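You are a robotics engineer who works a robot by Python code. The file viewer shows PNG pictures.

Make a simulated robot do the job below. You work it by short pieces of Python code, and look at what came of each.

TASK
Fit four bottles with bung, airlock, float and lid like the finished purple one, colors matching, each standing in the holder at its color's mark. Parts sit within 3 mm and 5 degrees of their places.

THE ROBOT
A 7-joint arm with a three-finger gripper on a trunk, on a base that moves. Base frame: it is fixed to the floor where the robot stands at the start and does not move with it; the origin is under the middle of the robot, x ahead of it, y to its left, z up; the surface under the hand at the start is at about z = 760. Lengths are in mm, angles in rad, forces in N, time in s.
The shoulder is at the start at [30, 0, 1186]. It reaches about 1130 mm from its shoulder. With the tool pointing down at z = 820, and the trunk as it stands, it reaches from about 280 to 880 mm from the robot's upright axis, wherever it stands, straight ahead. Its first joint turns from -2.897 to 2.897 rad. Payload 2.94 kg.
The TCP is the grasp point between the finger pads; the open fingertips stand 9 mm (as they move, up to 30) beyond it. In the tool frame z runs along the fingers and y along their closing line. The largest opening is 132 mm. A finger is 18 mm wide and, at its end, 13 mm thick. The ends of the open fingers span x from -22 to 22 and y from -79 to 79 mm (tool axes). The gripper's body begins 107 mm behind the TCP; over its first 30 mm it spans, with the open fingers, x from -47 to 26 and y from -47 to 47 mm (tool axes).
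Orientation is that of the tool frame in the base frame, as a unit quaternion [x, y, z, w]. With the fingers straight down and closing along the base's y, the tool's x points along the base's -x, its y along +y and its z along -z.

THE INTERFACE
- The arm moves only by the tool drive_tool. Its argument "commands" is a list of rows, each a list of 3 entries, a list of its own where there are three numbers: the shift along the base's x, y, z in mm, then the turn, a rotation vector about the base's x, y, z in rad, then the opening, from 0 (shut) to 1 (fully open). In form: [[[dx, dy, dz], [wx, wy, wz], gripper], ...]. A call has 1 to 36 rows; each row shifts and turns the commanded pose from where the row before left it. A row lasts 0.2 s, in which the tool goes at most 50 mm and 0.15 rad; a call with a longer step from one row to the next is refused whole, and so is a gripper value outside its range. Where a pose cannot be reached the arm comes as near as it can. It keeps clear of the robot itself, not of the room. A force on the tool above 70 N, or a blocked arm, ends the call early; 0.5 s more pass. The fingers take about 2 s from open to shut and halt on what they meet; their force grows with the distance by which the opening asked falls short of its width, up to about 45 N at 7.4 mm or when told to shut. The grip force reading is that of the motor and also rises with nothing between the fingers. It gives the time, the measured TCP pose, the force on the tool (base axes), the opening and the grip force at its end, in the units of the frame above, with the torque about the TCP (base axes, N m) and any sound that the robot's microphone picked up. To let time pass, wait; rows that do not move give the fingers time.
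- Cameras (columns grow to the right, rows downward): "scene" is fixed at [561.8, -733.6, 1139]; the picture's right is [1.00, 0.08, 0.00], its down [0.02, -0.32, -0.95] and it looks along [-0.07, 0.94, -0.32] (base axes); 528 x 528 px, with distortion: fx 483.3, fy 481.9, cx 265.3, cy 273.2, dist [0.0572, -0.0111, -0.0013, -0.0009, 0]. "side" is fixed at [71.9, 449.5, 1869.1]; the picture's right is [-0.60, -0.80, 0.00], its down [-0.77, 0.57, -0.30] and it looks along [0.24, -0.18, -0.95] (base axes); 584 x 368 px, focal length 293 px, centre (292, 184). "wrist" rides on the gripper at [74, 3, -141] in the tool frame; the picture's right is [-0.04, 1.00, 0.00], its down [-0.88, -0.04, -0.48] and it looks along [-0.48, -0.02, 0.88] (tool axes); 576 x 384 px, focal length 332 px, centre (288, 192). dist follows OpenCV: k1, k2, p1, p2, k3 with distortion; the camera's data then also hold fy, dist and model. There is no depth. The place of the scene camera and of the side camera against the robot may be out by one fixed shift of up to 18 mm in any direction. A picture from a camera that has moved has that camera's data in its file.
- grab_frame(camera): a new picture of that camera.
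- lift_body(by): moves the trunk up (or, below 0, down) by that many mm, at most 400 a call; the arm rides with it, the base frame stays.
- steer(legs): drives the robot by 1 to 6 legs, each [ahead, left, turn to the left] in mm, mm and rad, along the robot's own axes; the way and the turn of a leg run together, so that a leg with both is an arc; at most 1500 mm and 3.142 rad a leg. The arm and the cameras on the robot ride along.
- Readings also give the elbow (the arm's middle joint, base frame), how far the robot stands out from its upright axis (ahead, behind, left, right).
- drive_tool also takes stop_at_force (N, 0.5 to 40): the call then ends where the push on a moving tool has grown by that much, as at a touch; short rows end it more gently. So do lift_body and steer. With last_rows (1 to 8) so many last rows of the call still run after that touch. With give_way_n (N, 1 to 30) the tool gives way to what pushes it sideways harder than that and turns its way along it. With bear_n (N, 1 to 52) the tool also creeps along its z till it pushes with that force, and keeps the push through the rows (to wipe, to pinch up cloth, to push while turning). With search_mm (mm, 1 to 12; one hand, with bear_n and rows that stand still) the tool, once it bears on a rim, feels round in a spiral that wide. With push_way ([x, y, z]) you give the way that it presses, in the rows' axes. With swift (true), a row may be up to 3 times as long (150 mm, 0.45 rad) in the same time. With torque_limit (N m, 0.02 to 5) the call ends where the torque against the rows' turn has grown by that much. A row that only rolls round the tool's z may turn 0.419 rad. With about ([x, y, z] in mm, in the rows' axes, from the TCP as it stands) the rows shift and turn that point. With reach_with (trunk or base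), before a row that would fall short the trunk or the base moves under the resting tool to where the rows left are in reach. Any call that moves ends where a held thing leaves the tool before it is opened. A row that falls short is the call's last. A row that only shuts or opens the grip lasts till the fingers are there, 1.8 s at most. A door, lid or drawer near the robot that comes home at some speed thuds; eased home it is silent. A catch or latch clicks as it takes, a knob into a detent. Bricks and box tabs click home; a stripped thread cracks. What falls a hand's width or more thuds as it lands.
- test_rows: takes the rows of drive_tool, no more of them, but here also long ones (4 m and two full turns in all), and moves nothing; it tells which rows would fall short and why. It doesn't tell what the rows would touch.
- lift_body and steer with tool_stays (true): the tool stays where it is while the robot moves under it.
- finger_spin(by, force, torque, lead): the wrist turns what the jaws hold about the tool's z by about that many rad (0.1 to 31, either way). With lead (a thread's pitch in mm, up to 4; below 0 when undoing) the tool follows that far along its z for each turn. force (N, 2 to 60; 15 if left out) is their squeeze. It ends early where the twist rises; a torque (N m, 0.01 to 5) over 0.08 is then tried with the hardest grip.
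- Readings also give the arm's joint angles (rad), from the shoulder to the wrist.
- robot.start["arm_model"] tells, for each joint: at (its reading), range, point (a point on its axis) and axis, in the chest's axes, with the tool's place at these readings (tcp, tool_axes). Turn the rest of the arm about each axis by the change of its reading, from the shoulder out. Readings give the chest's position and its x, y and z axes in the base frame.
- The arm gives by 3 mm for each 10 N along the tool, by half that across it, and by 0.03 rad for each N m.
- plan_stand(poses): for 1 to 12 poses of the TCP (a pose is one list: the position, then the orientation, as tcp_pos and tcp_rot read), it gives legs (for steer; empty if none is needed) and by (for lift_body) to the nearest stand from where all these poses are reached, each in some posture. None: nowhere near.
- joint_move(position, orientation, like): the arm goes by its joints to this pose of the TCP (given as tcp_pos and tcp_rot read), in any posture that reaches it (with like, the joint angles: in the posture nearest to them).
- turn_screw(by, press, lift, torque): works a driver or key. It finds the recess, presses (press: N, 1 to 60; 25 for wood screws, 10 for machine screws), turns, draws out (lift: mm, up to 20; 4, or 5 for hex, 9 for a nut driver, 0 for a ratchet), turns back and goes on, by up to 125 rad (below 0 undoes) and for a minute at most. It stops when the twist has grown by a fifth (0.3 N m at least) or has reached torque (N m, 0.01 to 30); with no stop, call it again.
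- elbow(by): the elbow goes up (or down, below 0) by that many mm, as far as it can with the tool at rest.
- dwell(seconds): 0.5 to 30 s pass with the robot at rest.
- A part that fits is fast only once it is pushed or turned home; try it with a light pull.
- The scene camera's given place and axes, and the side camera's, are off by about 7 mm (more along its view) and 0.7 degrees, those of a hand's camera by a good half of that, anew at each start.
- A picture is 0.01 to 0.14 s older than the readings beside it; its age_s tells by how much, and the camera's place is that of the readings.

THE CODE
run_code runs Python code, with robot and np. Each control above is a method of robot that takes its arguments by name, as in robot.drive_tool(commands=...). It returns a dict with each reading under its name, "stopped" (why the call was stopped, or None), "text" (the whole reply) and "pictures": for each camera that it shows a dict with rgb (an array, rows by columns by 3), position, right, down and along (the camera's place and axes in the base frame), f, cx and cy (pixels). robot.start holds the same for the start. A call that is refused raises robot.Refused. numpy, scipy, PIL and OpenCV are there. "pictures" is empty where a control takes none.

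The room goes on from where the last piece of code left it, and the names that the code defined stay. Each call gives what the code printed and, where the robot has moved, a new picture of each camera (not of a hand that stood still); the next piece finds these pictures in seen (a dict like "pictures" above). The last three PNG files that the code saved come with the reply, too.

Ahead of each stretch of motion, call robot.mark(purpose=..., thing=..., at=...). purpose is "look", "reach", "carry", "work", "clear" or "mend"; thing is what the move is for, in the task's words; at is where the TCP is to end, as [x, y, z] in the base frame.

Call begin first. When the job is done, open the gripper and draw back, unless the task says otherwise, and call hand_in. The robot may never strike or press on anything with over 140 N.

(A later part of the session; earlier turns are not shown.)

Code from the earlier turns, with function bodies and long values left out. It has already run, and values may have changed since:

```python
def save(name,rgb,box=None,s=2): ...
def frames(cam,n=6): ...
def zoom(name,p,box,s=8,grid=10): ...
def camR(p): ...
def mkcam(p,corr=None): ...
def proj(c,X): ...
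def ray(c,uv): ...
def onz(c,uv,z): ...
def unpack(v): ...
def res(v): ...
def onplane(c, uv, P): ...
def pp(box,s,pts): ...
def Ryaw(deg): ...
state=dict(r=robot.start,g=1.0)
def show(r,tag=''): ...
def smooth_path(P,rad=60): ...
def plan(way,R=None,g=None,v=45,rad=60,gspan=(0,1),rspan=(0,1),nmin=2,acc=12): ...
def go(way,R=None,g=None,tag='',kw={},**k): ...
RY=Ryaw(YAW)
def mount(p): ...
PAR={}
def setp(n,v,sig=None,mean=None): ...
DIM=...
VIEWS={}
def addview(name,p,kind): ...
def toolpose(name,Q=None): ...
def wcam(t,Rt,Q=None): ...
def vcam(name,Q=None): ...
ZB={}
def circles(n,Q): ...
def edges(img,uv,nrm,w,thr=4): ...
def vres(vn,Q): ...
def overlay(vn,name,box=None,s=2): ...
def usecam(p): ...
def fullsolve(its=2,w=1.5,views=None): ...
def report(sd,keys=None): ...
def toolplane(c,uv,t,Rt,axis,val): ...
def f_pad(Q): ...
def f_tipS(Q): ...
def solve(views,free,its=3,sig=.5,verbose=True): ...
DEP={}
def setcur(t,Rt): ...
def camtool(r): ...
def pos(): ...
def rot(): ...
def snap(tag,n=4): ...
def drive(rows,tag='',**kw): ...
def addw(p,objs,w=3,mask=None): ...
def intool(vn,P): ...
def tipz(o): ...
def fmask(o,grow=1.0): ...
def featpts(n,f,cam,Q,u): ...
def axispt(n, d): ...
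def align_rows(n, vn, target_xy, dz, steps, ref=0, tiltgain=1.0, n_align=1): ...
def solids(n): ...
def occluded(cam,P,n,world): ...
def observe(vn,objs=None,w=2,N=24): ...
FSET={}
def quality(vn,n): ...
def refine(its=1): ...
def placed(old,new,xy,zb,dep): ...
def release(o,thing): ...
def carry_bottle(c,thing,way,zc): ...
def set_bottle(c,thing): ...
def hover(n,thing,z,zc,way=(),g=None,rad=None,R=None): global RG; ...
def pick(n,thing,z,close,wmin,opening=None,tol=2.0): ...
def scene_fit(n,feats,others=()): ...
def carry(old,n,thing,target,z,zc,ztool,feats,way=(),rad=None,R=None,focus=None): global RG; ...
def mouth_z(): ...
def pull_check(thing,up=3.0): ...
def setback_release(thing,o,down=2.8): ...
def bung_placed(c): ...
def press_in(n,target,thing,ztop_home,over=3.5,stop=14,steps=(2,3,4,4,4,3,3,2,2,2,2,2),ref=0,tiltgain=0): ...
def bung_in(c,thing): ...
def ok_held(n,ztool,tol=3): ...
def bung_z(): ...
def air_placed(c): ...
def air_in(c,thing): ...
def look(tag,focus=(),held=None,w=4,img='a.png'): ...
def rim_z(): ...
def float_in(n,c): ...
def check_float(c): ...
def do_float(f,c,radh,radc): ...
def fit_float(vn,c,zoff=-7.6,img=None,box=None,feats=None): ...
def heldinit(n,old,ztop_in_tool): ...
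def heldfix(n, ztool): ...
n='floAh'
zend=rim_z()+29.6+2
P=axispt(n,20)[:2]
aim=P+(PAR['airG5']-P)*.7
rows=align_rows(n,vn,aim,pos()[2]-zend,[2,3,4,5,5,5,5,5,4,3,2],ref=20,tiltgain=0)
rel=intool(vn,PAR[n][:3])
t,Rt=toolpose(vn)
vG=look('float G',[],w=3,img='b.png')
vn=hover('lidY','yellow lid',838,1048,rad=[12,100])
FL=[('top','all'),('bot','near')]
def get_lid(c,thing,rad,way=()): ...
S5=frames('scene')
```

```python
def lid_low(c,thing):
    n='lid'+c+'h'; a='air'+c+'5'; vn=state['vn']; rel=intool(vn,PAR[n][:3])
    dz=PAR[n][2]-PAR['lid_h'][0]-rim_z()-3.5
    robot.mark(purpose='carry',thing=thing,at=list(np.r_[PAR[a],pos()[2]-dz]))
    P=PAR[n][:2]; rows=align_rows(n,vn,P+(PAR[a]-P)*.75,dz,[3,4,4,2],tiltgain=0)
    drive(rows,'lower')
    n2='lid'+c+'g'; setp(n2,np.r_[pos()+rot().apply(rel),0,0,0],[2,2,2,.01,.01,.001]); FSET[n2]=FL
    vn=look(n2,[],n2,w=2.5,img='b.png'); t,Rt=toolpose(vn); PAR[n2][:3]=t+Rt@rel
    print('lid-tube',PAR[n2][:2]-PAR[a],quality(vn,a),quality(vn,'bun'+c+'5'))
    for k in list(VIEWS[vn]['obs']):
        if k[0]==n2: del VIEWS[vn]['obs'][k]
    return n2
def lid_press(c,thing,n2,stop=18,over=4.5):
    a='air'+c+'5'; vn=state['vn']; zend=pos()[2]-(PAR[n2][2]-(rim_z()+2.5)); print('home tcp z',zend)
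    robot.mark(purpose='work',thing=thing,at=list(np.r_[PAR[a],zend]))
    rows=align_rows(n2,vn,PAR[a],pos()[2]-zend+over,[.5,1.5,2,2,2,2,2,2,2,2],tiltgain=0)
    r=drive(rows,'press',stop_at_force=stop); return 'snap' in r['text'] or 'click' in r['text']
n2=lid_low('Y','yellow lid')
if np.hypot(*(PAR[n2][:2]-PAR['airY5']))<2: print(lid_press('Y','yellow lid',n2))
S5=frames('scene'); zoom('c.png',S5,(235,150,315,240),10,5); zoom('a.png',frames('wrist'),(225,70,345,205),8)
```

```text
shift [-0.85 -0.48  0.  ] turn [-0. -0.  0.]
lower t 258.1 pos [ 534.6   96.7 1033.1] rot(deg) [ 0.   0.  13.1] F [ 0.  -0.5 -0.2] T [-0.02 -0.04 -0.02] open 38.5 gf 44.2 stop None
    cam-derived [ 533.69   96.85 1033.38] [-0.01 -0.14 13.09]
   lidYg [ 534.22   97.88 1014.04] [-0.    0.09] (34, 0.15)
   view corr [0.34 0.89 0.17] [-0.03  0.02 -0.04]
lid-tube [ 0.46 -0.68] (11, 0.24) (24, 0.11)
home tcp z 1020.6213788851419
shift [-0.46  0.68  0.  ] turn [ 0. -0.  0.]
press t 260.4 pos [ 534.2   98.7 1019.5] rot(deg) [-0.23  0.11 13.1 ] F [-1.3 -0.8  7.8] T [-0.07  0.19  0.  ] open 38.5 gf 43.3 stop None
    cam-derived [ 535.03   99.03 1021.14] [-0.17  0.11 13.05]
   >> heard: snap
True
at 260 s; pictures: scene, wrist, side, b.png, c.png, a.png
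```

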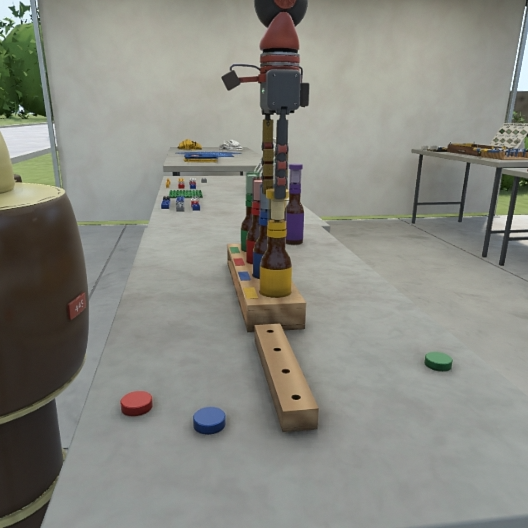

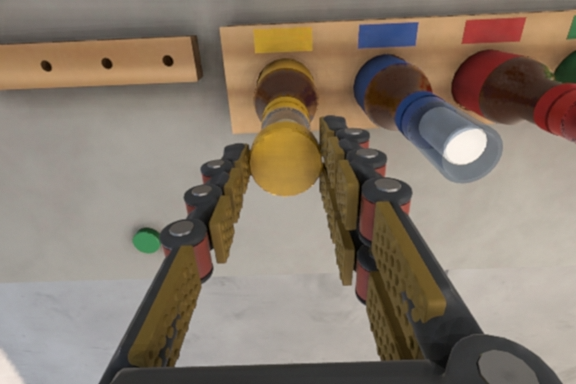

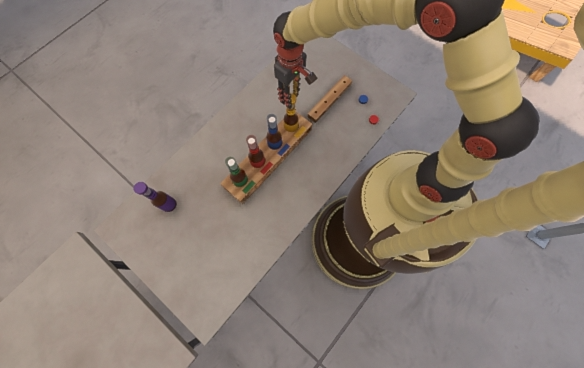

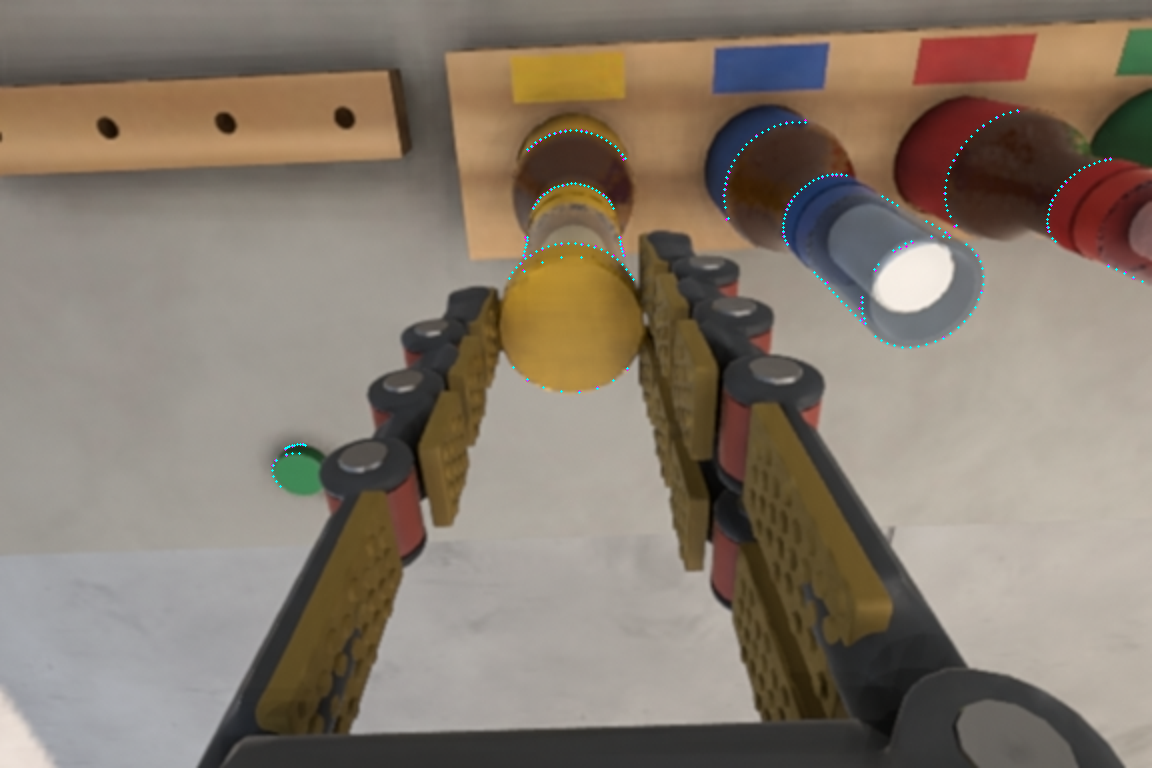

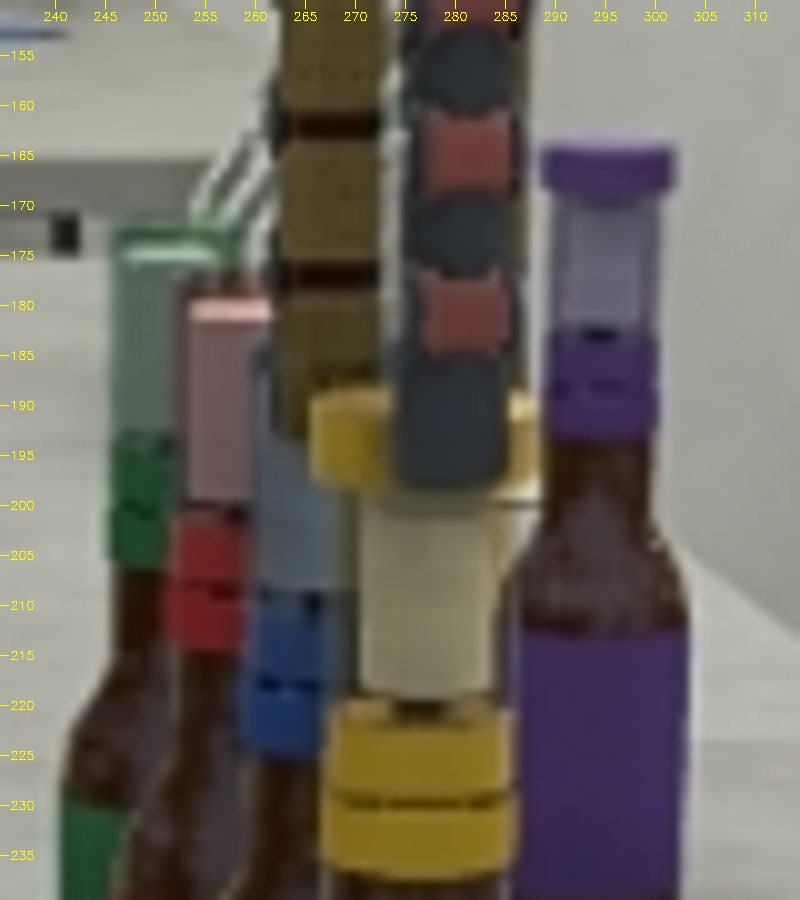

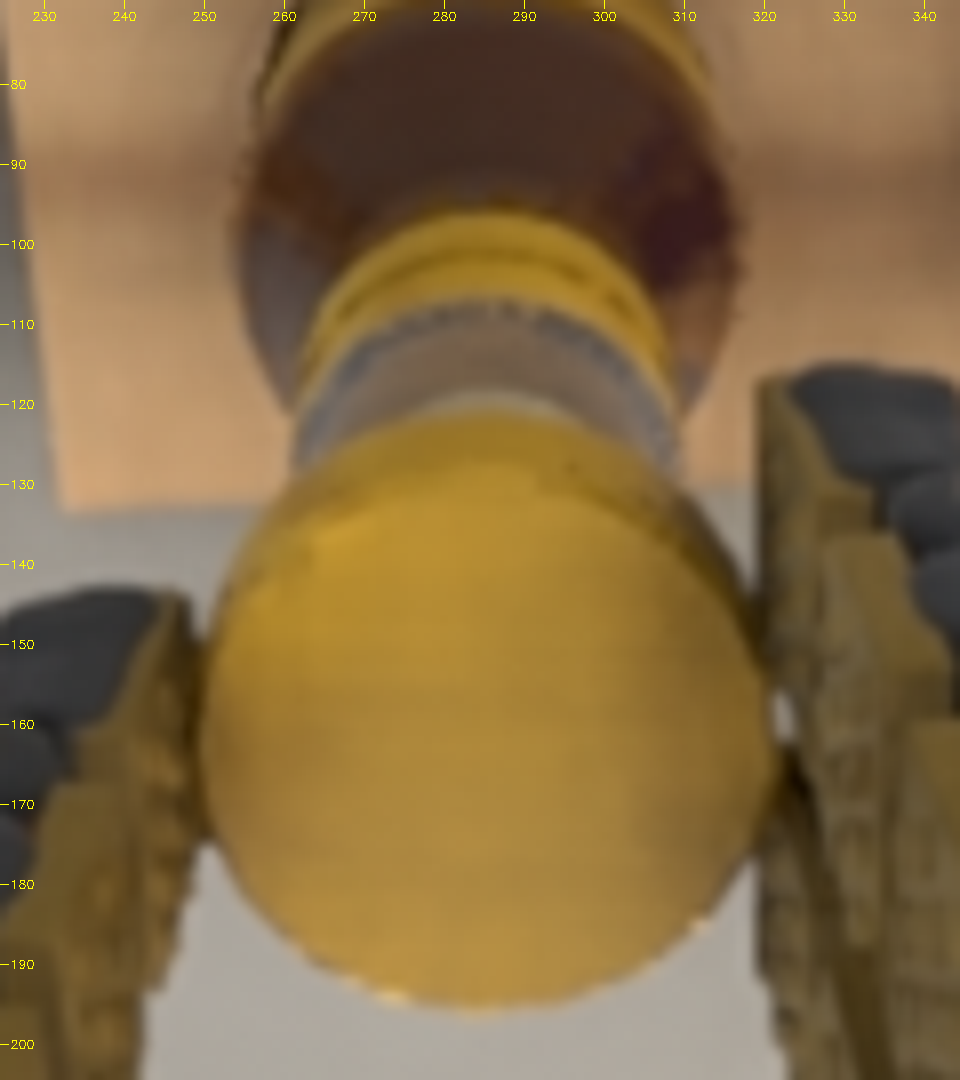

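```python
DIM['lid_s']=2.; setp('lid_s',2.,1.5)
def lid_placed(c):
    xy=PAR['air'+c+'5'].copy()
    placed('lid'+c,'lid'+c+'8',xy,lambda Q:Q['hol_f'][0]+Q['bot_h'][0]+Q['bun_s'][0]+Q['air_s'][0]+Q['air_h'][0]+Q['lid_s'][0]-Q['lid_h'][0],['hol_f','bot_h','bun_s','air_s','air_h','lid_s'])
    for t_ in('air','bun','bot'):
        o=t_+c+'5'; placed(o,t_+c+'8',PAR[o].copy(),ZB[o],DEP[o]); FSET[t_+c+'8']=FSET[o]
    FSET['air'+c+'8']=[(('top','bot'),'side')]
def lid_finish(c,thing):
    r=pull_check(thing,3.8)
    if r['mean force'][2]>-1.8: print('not holding?'); return False
    setback_release(thing,54,3.0); lid_placed(c); return True
if lid_finish('Y','yellow lid'):
    vn=hover('lidB','blue lid',838,1050,rad=[14,150])
```

```text
pull t 261.5 pos [ 534.4   98.6 1022.7] rot(deg) [ 0.   -0.11 13.1 ] F [-0.1 -0.5 -2.7] T [-0.02  0.02  0.  ] open 38.5 gf 43.0 stop None
    cam-derived [ 534.32   97.23 1021.36] [-0.05 -0.05 13.  ]
   >> mean force: [-0.06, 0.13, -3.13]
[-0.06, 0.13, -3.13]
open t 262.4 pos [ 533.4   98.2 1020.5] rot(deg) [-0.11  0.   13.1 ] F [-0.6  0.1 -0.1] T [0. 0. 0.] open 54.3 gf 0.0 stop None
    cam-derived [ 534.42   97.5  1019.75] [-0.11 -0.05 13.01]
 t 266.6 pos [ 468.7 -238.9  839.2] rot(deg) [ 0.11 -0.11 13.21] F [-0.3  0.1 -0.6] T [0.01 0.   0.01] open 54.3 gf 0.0 stop None
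    cam-derived [ 468.01 -238.24  838.98] [ 0.19 -0.13 13.11]
   lidB [ 469.97 -241.05] [] (41, 0.16)
   view corr [ 0.15 -0.24 -0.76] [-0.01 -0.    0.01]
at 267 s; pictures: scene, wrist, side, a.png
```

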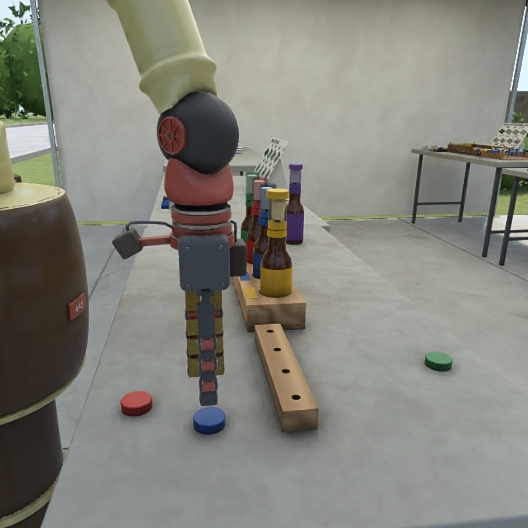

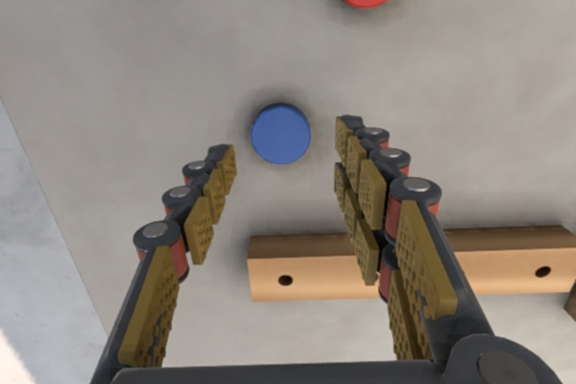

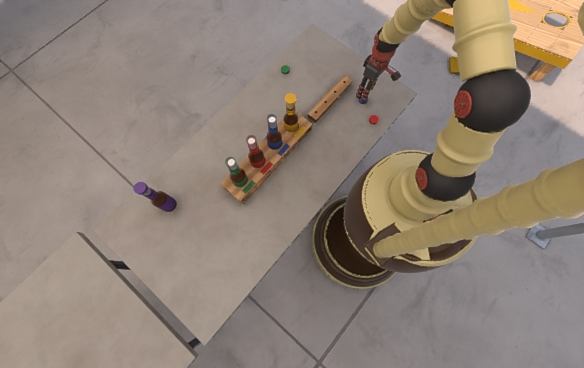

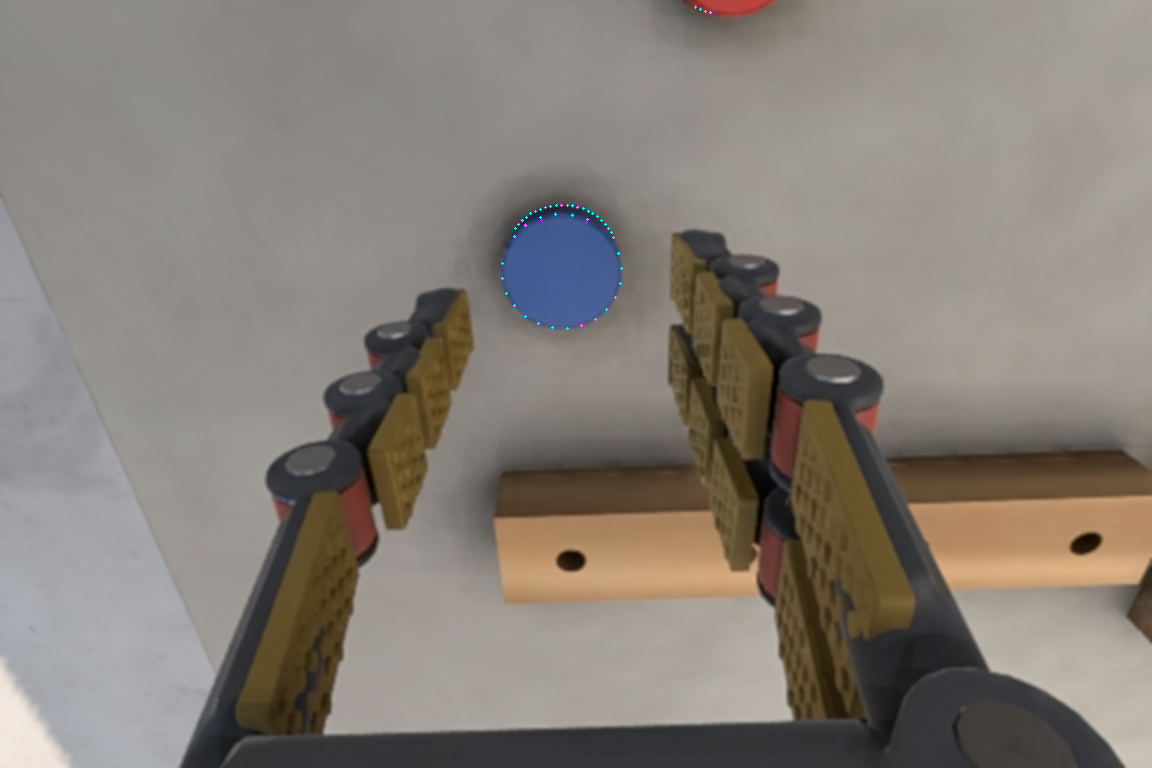

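```python
def do_lid(c,thing,rad,way=()):
    if not get_lid(c,thing,rad,way): return False
    if not(ok_held('lid'+c+'h',19.5) and quality(state['vn'],'bun'+c+'5')[0]>=15): return False
    n2=lid_low(c,thing)
    if np.hypot(*(PAR[n2][:2]-PAR['air'+c+'5']))>2.2 or quality(state['vn'],'bun'+c+'5')[0]<15: print('check'); return False
    if not lid_press(c,thing,n2): print('no snap'); return False
    return lid_finish(c,thing)
if do_lid('B','blue lid',[170,20]):
    vn=hover('lidR','red lid',838,1050,rad=[14,150])
```

```text
t 268.0 pos [ 470.  -242.6  790.8] rot(deg) [ 0.11  0.   13.21] F [ 0.8 -0.4  0. ] T [-0.02  0.02  0.03] open 54.3 gf 0.1 stop None
    cam-derived [ 470.17 -243.29  791.39] [ 0.09 -0.14 13.09]
   lidB [ 469.95 -242.14] [] (33, 0.11)
   view corr [-0.    0.   -0.51] [0.   0.01 0.  ]
   in tool [-0.05  1.17 -1.12]
close t 269.6 pos [ 470.9 -243.5  791.5] rot(deg) [ 0.23  0.   13.21] F [ 0.1 -0.5 -0.5] T [ 0.03 -0.01 -0.02] open 38.9 gf 41.2 stop None
    cam-derived [ 470.95 -243.33  792.56] [ 0.29 -0.03 13.02]
   >> mean force: [-0.04, -0.21, 0.16]
depth in hand 18.381544186709107
 t 274.4 pos [ 513.   197.7 1047.6] rot(deg) [-0.11 -0.11 13.21] F [0.1 0.1 0.7] T [ 0.01 -0.02 -0.02] open 38.9 gf 43.0 stop None
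    cam-derived [ 511.33  196.79 1046.7 ] [-0.19 -0.01 13.11]
   airB5 [511.92 194.35] [] (23, 0.26)
   bunB5 [511.63 194.42] [] (20, 0.2)
   botB5 [512.12 194.74] [] (20, 0.17)
   lidBh [ 511.43  196.72 1028.04] [-0.18 -0.29] (33, 0.18)
   view corr [-0.08  0.1   0.13] [ 0.05 -0.19 -0.14]
target [512.14 194.69] held top [ 512.    197.15 1028.05] [-0.2  -0.25 -0.  ] in tool [-0.06 -0.16 18.64]
refit [ 511.92  197.12 1028.28] [-0.23 -0.19] [ 0.03 -0.17 18.4 ] (33, 0.15)
shift [ 0.17 -1.82  0.  ] turn [0. 0. 0.]
lower t 275.4 pos [ 511.4  193.1 1032.5] rot(deg) [-0.23 -0.11 13.21] F [-0.3 -0.9 -0.3] T [ 0.02  0.01 -0.02] open 38.9 gf 42.7 stop None
    cam-derived [ 511.57  193.4  1032.43] [-0.33 -0.05 13.06]
   lidBg [ 510.72  193.22 1013.83] [-0.1  -0.18] (39, 0.1)
   view corr [-0.98  0.05  0.05] [ 0.06 -0.04  0.06]
lid-tube [-1.5 -1.5] (8, 0.15) (19, 0.14)
home tcp z 1020.0796513030627
shift [1.5 1.5 0. ] turn [0. 0. 0.]
press t 277.6 pos [ 515.7  194.  1021.4] rot(deg) [-0.11  0.   13.21] F [-1.4 -0.6  8.4] T [ 0.04  0.18 -0.02] open 38.9 gf 43.2 stop None
    cam-derived [ 513.26  195.48 1019.29] [-0.23  0.15 13.13]
   >> heard: snap
pull t 278.7 pos [ 515.2  195.6 1022.5] rot(deg) [-0.11  0.   13.21] F [ 0.   0.3 -3.4] T [ 0.05  0.07 -0.03] open 38.9 gf 42.9 stop None
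    cam-derived [ 514.84  195.67 1021.52] [-0.32  0.12 13.12]
   >> mean force: [-0.4, 0.03, -3.53]
[-0.4, 0.03, -3.53]
open t 279.6 pos [ 515.7  195.4 1020.2] rot(deg) [-0.34  0.23 13.21] F [ 0.1 -0.2  0.2] T [-0.06  0.   -0.01] open 54.1 gf 0.0 stop None
    cam-derived [ 513.92  195.38 1020.39] [-0.35  0.21 13.14]
 t 284.4 pos [ 369.3 -212.5  836.3] rot(deg) [ 0.11 -0.23 12.86] F [ 0.7  0.  -1.4] T [0.02 0.02 0.01] open 54.1 gf 0.0 stop None
    cam-derived [ 368.36 -212.52  833.64] [ 0.18 -0.25 12.88]
   lidR [ 368.05 -212.21] [] (37, 0.13)
   view corr [-0.    0.    0.43] [ 0.  0. -0.]
at 284 s; pictures: scene, wrist, side, b.png, a.png
```

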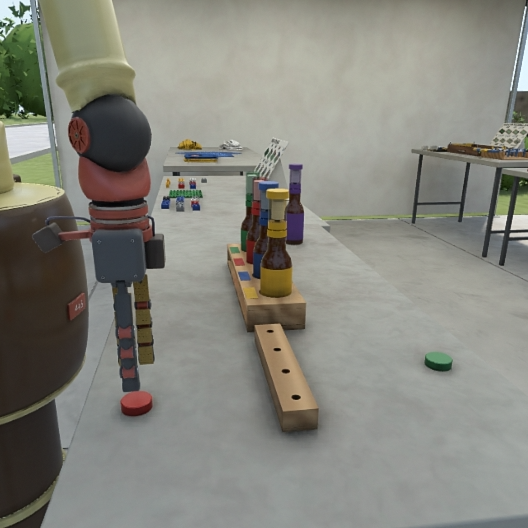

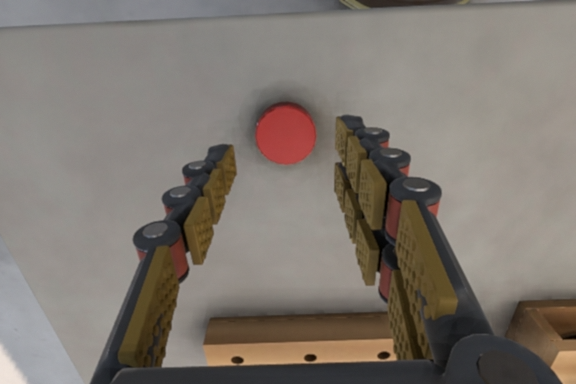

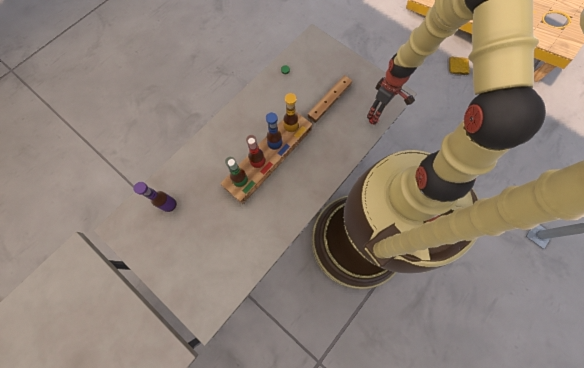

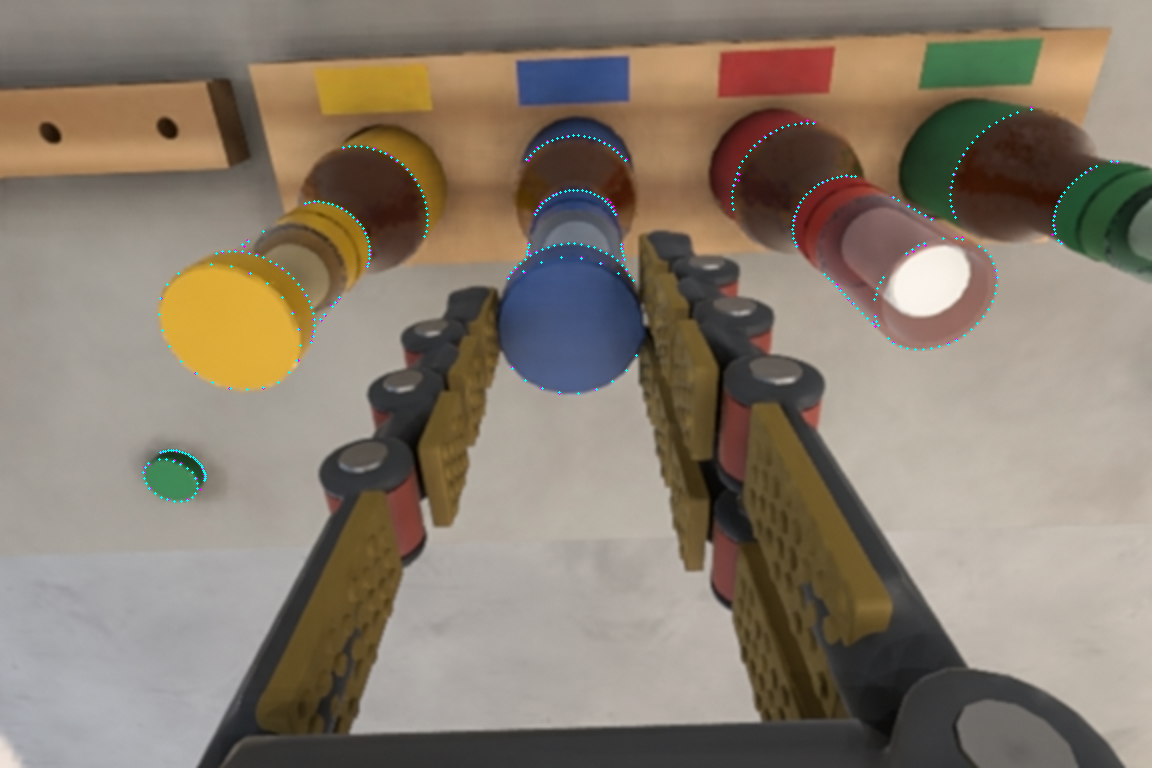

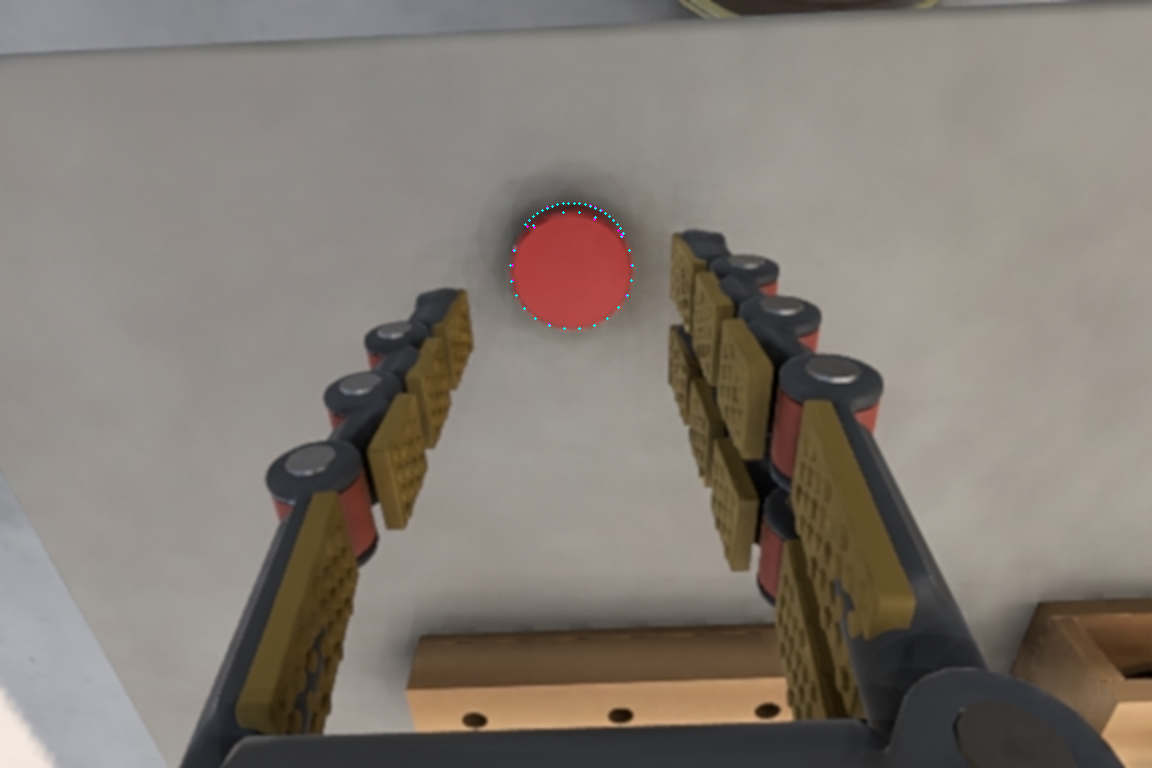

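```python
state['t'][2]+=0.7
if do_lid('R','red lid',[170,20]):
    vn=hover('lidG','green lid',838,1050,rad=[14,160])
```

```text
t 285.8 pos [ 369.2 -213.   792.8] rot(deg) [-0.11  0.11 12.97] F [-0.2  0.  -0.5] T [-0.04  0.02  0.02] open 54.1 gf 0.1 stop None
    cam-derived [ 367.72 -213.11  793.26] [ 0.01  0.11 12.97]
   lidR [ 368.11 -212.22] [] (33, 0.16)
   view corr [-0.    0.   -0.26] [-0.    0.01  0.  ]
   in tool [-0.58  0.78  1.01]
close t 287.6 pos [ 369.8 -213.7  795.1] rot(deg) [ 0.    0.11 12.97] F [ 0.7 -0.7  1.6] T [-0.08  0.   -0.01] open 38.7 gf 43.8 stop None
    cam-derived [ 369.92 -212.71  794.09] [-0.04  0.16 12.94]
   >> mean force: [-0.1, -0.12, 0.45]
depth in hand 20.22580523478257
 t 292.9 pos [ 485.5  293.7 1046.3] rot(deg) [-0.11  0.   12.97] F [0.7 1.1 0.3] T [-0.01 -0.02 -0.01] open 38.7 gf 43.2 stop None
    cam-derived [ 486.18  292.4  1045.99] [-0.18 -0.01 12.86]
   airR5 [488.09 293.33] [] (11, 0.2)
   bunR5 [488.08 293.41] [] (19, 0.14)
   botR5 [488.31 293.68] [] (16, 0.18)
   lidRh [ 486.04  293.25 1024.71] [ 0.17 -0.36] (39, 0.11)
   view corr [-1.1   0.9  -0.09] [ 0.   -0.02  0.06]
target [488.16 293.21] held top [ 486.1   293.08 1024.96] [ 0.18 -0.35 -0.  ] in tool [-0.9  -0.16 21.09]
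refit [ 485.84  293.03 1025.76] [ 0.15 -0.22] [-0.64 -0.16 20.29] (39, 0.13)
shift [1.73 0.13 0.  ] turn [-0.  0.  0.]
lower t 294.1 pos [ 489.5  293.5 1034.4] rot(deg) [-0.23  0.   12.97] F [-0.3  0.7  0.3] T [ 0.   -0.02  0.02] open 38.7 gf 43.3 stop None
    cam-derived [ 488.44  293.04 1034.12] [-0.22  0.05 12.89]
   lidRg [ 489.66  293.41 1012.68] [ 0.12 -0.31] (38, 0.09)
   view corr [ 0.31  0.41 -0.36] [ 0.03 -0.03  0.07]
lid-tube [1.25 0.16] (11, 0.21) (20, 0.2)
home tcp z 1022.0605180059817
shift [-1.25 -0.16  0.  ] turn [-0.  0.  0.]
press t 296.5 pos [ 488.7  294.2 1022.4] rot(deg) [-0.11 -0.11 12.97] F [ 0.2 -1.1  7.8] T [-0.03  0.04 -0.01] open 38.7 gf 43.2 stop None
    cam-derived [ 488.08  293.8  1023.01] [-0.14 -0.09 12.84]
   >> heard: snap
pull t 297.6 pos [ 488.4  293.  1025. ] rot(deg) [-0.11  0.   12.97] F [ 0.7  0.2 -3.6] T [ 0.   -0.03 -0.01] open 38.7 gf 43.4 stop None
    cam-derived [ 487.46  292.64 1022.95] [-0.11  0.03 12.92]
   >> mean force: [-0.06, -0.35, -3.08]
[-0.06, -0.35, -3.08]
open t 298.7 pos [ 488.9  293.  1022.1] rot(deg) [-0.23  0.11 13.09] F [-0.7  0.5 -0.3] T [ 0.02  0.   -0.01] open 53.7 gf 0.0 stop None
    cam-derived [ 488.01  293.17 1021.5 ] [-0.2   0.14 12.91]
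 t 303.3 pos [794.  -61.2 840.2] rot(deg) [ 0.   -0.23 12.97] F [-0.7  0.5  0.3] T [-0.02  0.01 -0.01] open 53.7 gf 0.1 stop None
    cam-derived [795.36 -61.03 839.05] [-0.03 -0.12 13.07]
   lidG [794.95 -61.81] [] (39, 0.14)
   view corr [-0.    0.   -0.79] [ 0. -0. -0.]
at 303 s; pictures: scene, wrist, side, b.png, a.png
```

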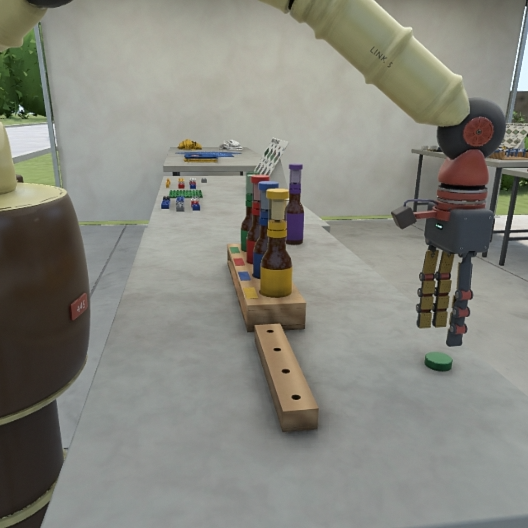

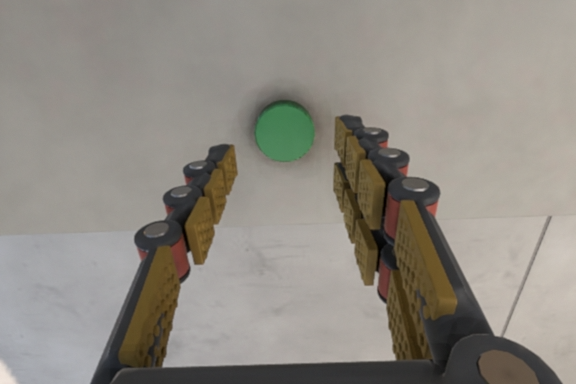

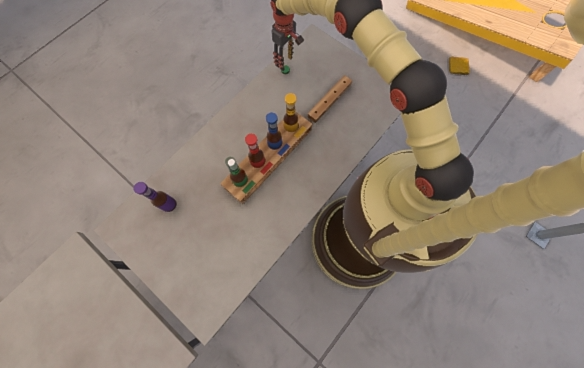

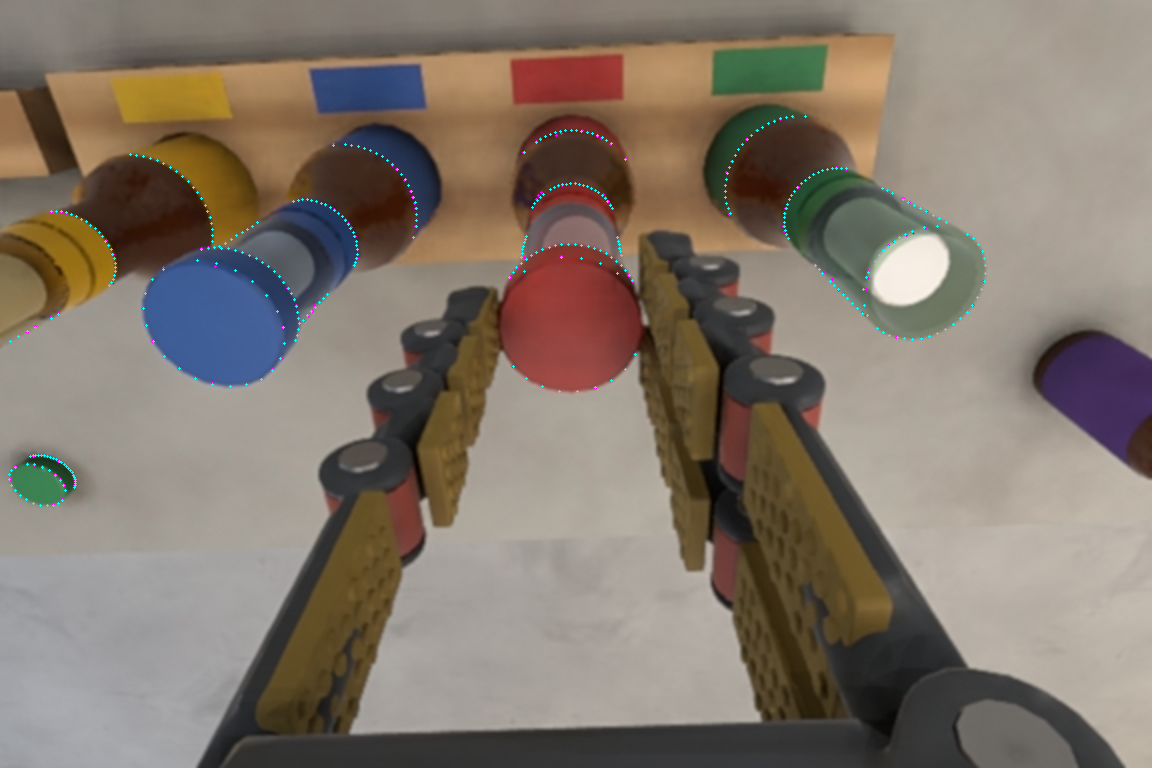

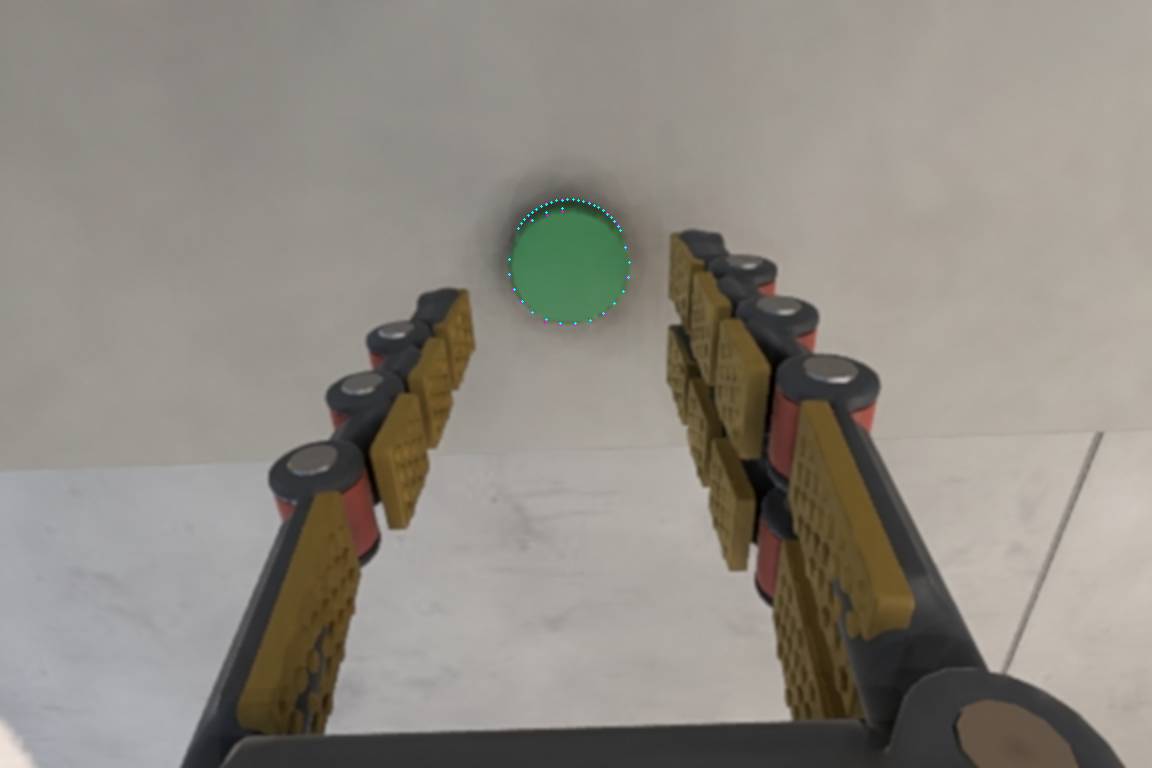

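```python
state['t'][2]+=0.5
if do_lid('G','green lid',[170,20]):
    t0=pos(); tgt=[440,290,1130]; robot.mark(purpose='clear',thing='green lid',at=tgt)
    go([t0+[0,0,55],tgt],RY,1.0,rad=25,v=35,acc=9,gspan=(.35,.8))
    vn=look('final',[t_+c+'8' for c in 'YBRG' for t_ in('lid','bun','bot')],w=3)
    S9=frames('scene',12); zoom('c.png',S9,(215,150,325,340),6,10)
```

```text
t 304.7 pos [792.6 -62.1 792.4] rot(deg) [ 0.   -0.23 12.97] F [0.  0.2 0.3] T [0.02 0.   0.02] open 53.7 gf 0.0 stop None
    cam-derived [793.63 -61.56 793.31] [-0.08 -0.09 12.98]
   lidG [794.56 -62.04] [] (35, 0.19)
   view corr [-0.    0.   -0.88] [ 0.    0.01 -0.  ]
   in tool [-0.8  -0.67  0.44]
close t 306.2 pos [793.3 -61.7 792.9] rot(deg) [ 0.46  0.   12.97] F [-0.3 -0.9 -0.6] T [-0.01  0.03 -0.01] open 38.9 gf 43.3 stop None
    cam-derived [792.59 -62.46 792.58] [ 0.5   0.06 13.01]
   >> mean force: [0.11, -0.14, 0.0]
depth in hand 19.56597555012536
 t 311.1 pos [ 463.9  390.4 1046.7] rot(deg) [-0.23 -0.11 13.09] F [ 0.  -0.5 -0.3] T [-0.01  0.    0.  ] open 38.9 gf 44.3 stop None
    cam-derived [ 465.77  390.2  1046.35] [-0.2  -0.05 12.97]
   airG5 [464.   390.12] [] (23, 0.33)
   bunG5 [463.91 389.69] [] (23, 0.2)
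   botG5 [463.96 389.81] [] (19, 0.12)
   lidGh [ 462.61  390.31 1032.74] [ 0.04 -0.29] (20, 0.28)
   view corr [-1.91  0.55  0.39] [-0.09 -0.1   0.05]
target [464.37 389.77] held top [ 463.22  389.93 1032.84] [ 0.08 -0.29  0.  ] in tool [ 1.32 -0.03 13.88]
refit [ 464.99  390.25 1027.21] [ 0.04 -0.26] [-0.45 -0.08 19.52] (8, 0.9)
held thing not as expected [-0.45 -0.08 19.52] (8, 0.9)
at 311 s; pictures: scene, wrist, side, b.png, a.png
```

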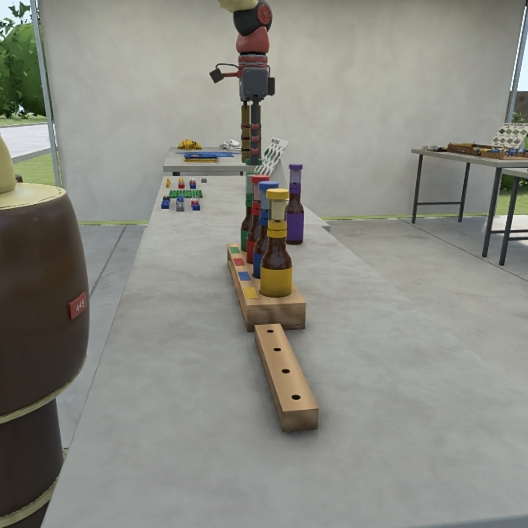

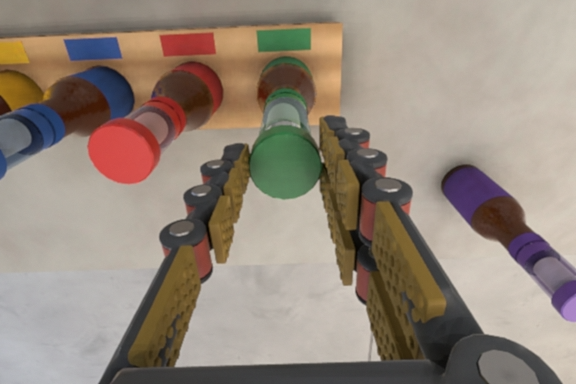

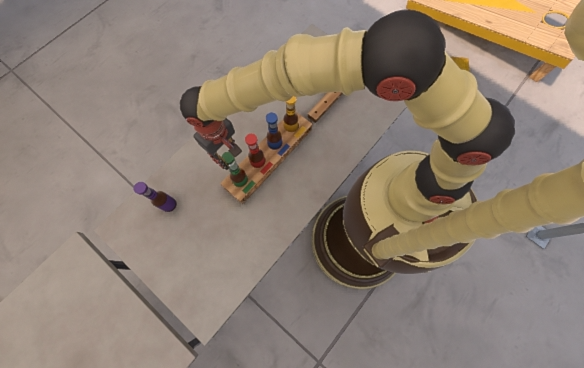

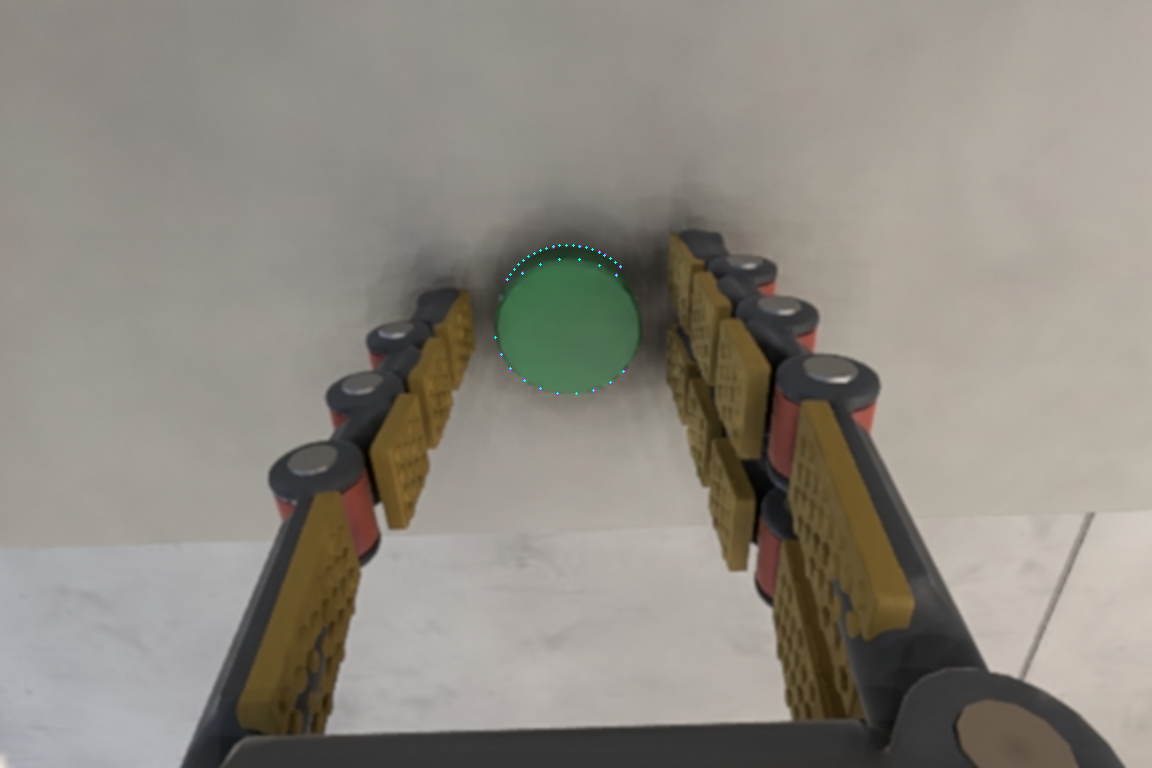

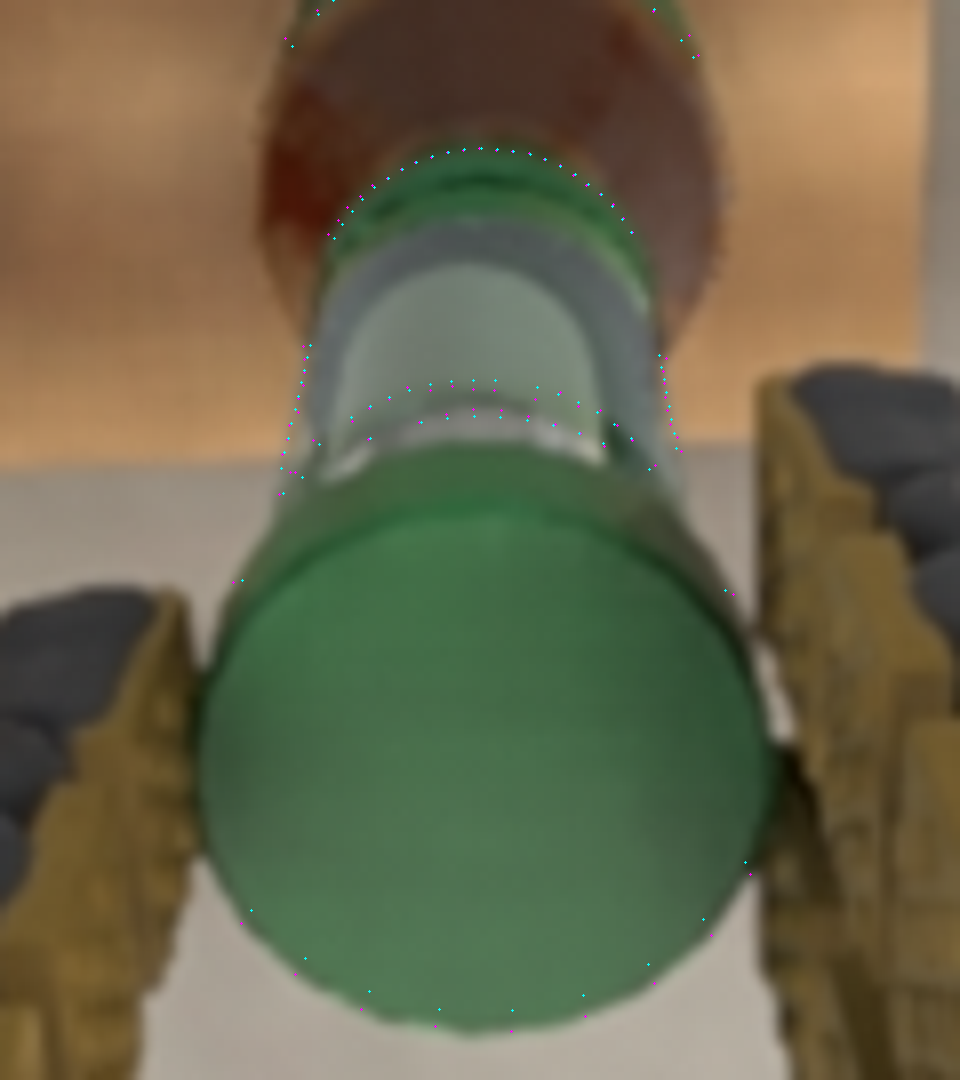

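```python
vn=state['vn']; t,Rt=toolpose(vn); n='lidGh'
setp(n,np.r_[t+Rt@[-2.0,-.1,19.6],0,0,0],[3,3,.3,.012,.012,.001])
for w in(1.5,1.5): observe(vn,None,w); solve([vn],[n,'v_'+vn],2,verbose=False)
setcur(*toolpose(vn)); print(intool(vn,PAR[n][:3]),np.degrees(PAR[n][3:5]),quality(vn,n),PAR[n][:2]-PAR['airG5']); overlay(vn,'c.png',(225,70,345,205),8)
done=False
if ok_held(n,19.5):
    n2=lid_low('G','green lid')
    if np.hypot(*(PAR[n2][:2]-PAR['airG5']))<2.2 and lid_press('G','green lid',n2) and lid_finish('G','green lid'):
        t0=pos(); tgt=[440,290,1130]; robot.mark(purpose='clear',thing='green lid',at=tgt)
        go([t0+[0,0,55],tgt],RY,1.0,rad=25,v=35,acc=9,gspan=(.35,.8))
        vn=look('final',[t_+c+'8' for c in 'YBRG' for t_ in('lid','bun','bot')],w=3)
        S9=frames('scene',12); zoom('b.png',S9,(215,150,325,340),6,10); done=True
```

```text
[-2.11 -0.18 19.53] [-0.03 -0.3 ] (35, 0.13) [2.27 0.79]
shift [-1.7  -0.59  0.  ] turn [0. 0. 0.]
lower t 312.5 pos [ 463.1  389.3 1034. ] rot(deg) [-0.23 -0.11 13.09] F [ 0.2 -0.3 -0.3] T [ 0.01 -0.02  0.  ] open 38.9 gf 43.9 stop None
    cam-derived [ 462.41  389.03 1033.89] [-0.28 -0.09 12.89]
   lidGg [ 465.07  389.98 1015.13] [-0.05 -0.22] (40, 0.1)
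   view corr [0.63 0.77 0.3 ] [ 0.06 -0.12  0.06]
lid-tube [0.85 0.26] (13, 0.18) (19, 0.12)
home tcp z 1021.4175169023887
shift [-0.85 -0.26  0.  ] turn [0. 0. 0.]
press t 314.8 pos [ 462.6  389.9 1020.8] rot(deg) [-0.11 -0.34 12.97] F [ 0.9 -0.4  8.2] T [-0.03  0.    0.02] open 38.9 gf 43.0 stop None
    cam-derived [ 463.36  388.88 1021.65] [-0.03 -0.27 12.97]
   >> heard: snap
pull t 315.9 pos [ 463.1  388.1 1022.6] rot(deg) [-0.23 -0.11 12.97] F [ 0.4  0.6 -1.8] T [0.03 0.02 0.01] open 38.9 gf 43.6 stop None
    cam-derived [ 462.47  388.18 1022.81] [-0.22 -0.25 12.93]
   >> mean force: [0.25, 0.07, -2.94]
[0.25, 0.07, -2.94]
open t 317.0 pos [ 463.2  388.7 1020. ] rot(deg) [-0.23 -0.11 12.97] F [ 0.3 -0.2 -0.5] T [ 0.02 -0.01 -0.01] open 53.6 gf 0.1 stop None
    cam-derived [ 463.45  388.96 1019.39] [-0.15 -0.01 12.93]
 t 319.3 pos [ 438.4  288.8 1129.8] rot(deg) [-0.34 -0.46 13.1 ] F [1.  0.1 0. ] T [-0.01 -0.01 -0.01] open 131.5 gf 0.2 stop None
    cam-derived [ 439.32  289.43 1129.82] [-0.22 -0.41 13.1 ]
   lidY8 [534.55  99.13] [] (39, 0.16)
   bunY8 [533.88  99.64] [] (23, 0.08)
   botY8 [534.53  99.33] [] (24, 0.06)
   lidB8 [512.26 193.99] [] (34, 0.15)
   bunB8 [512.   194.36] [] (23, 0.11)
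   botB8 [512.37 193.63] [] (20, 0.14)
   lidR8 [488.25 293.12] [] (42, 0.13)
   bunR8 [487.94 293.28] [] (19, 0.15)
   botR8 [488.41 293.24] [] (18, 0.37)
   lidG8 [464.44 388.97] [] (38, 0.17)
   bunG8 [464.4  388.81] [] (23, 0.21)
   botG8 [464.45 388.82] [] (19, 0.1)
   view corr [-0.94  0.24  0.57] [-0.02  0.04  0.03]
at 319 s; pictures: scene, wrist, side, c.png, a.png, b.png
```

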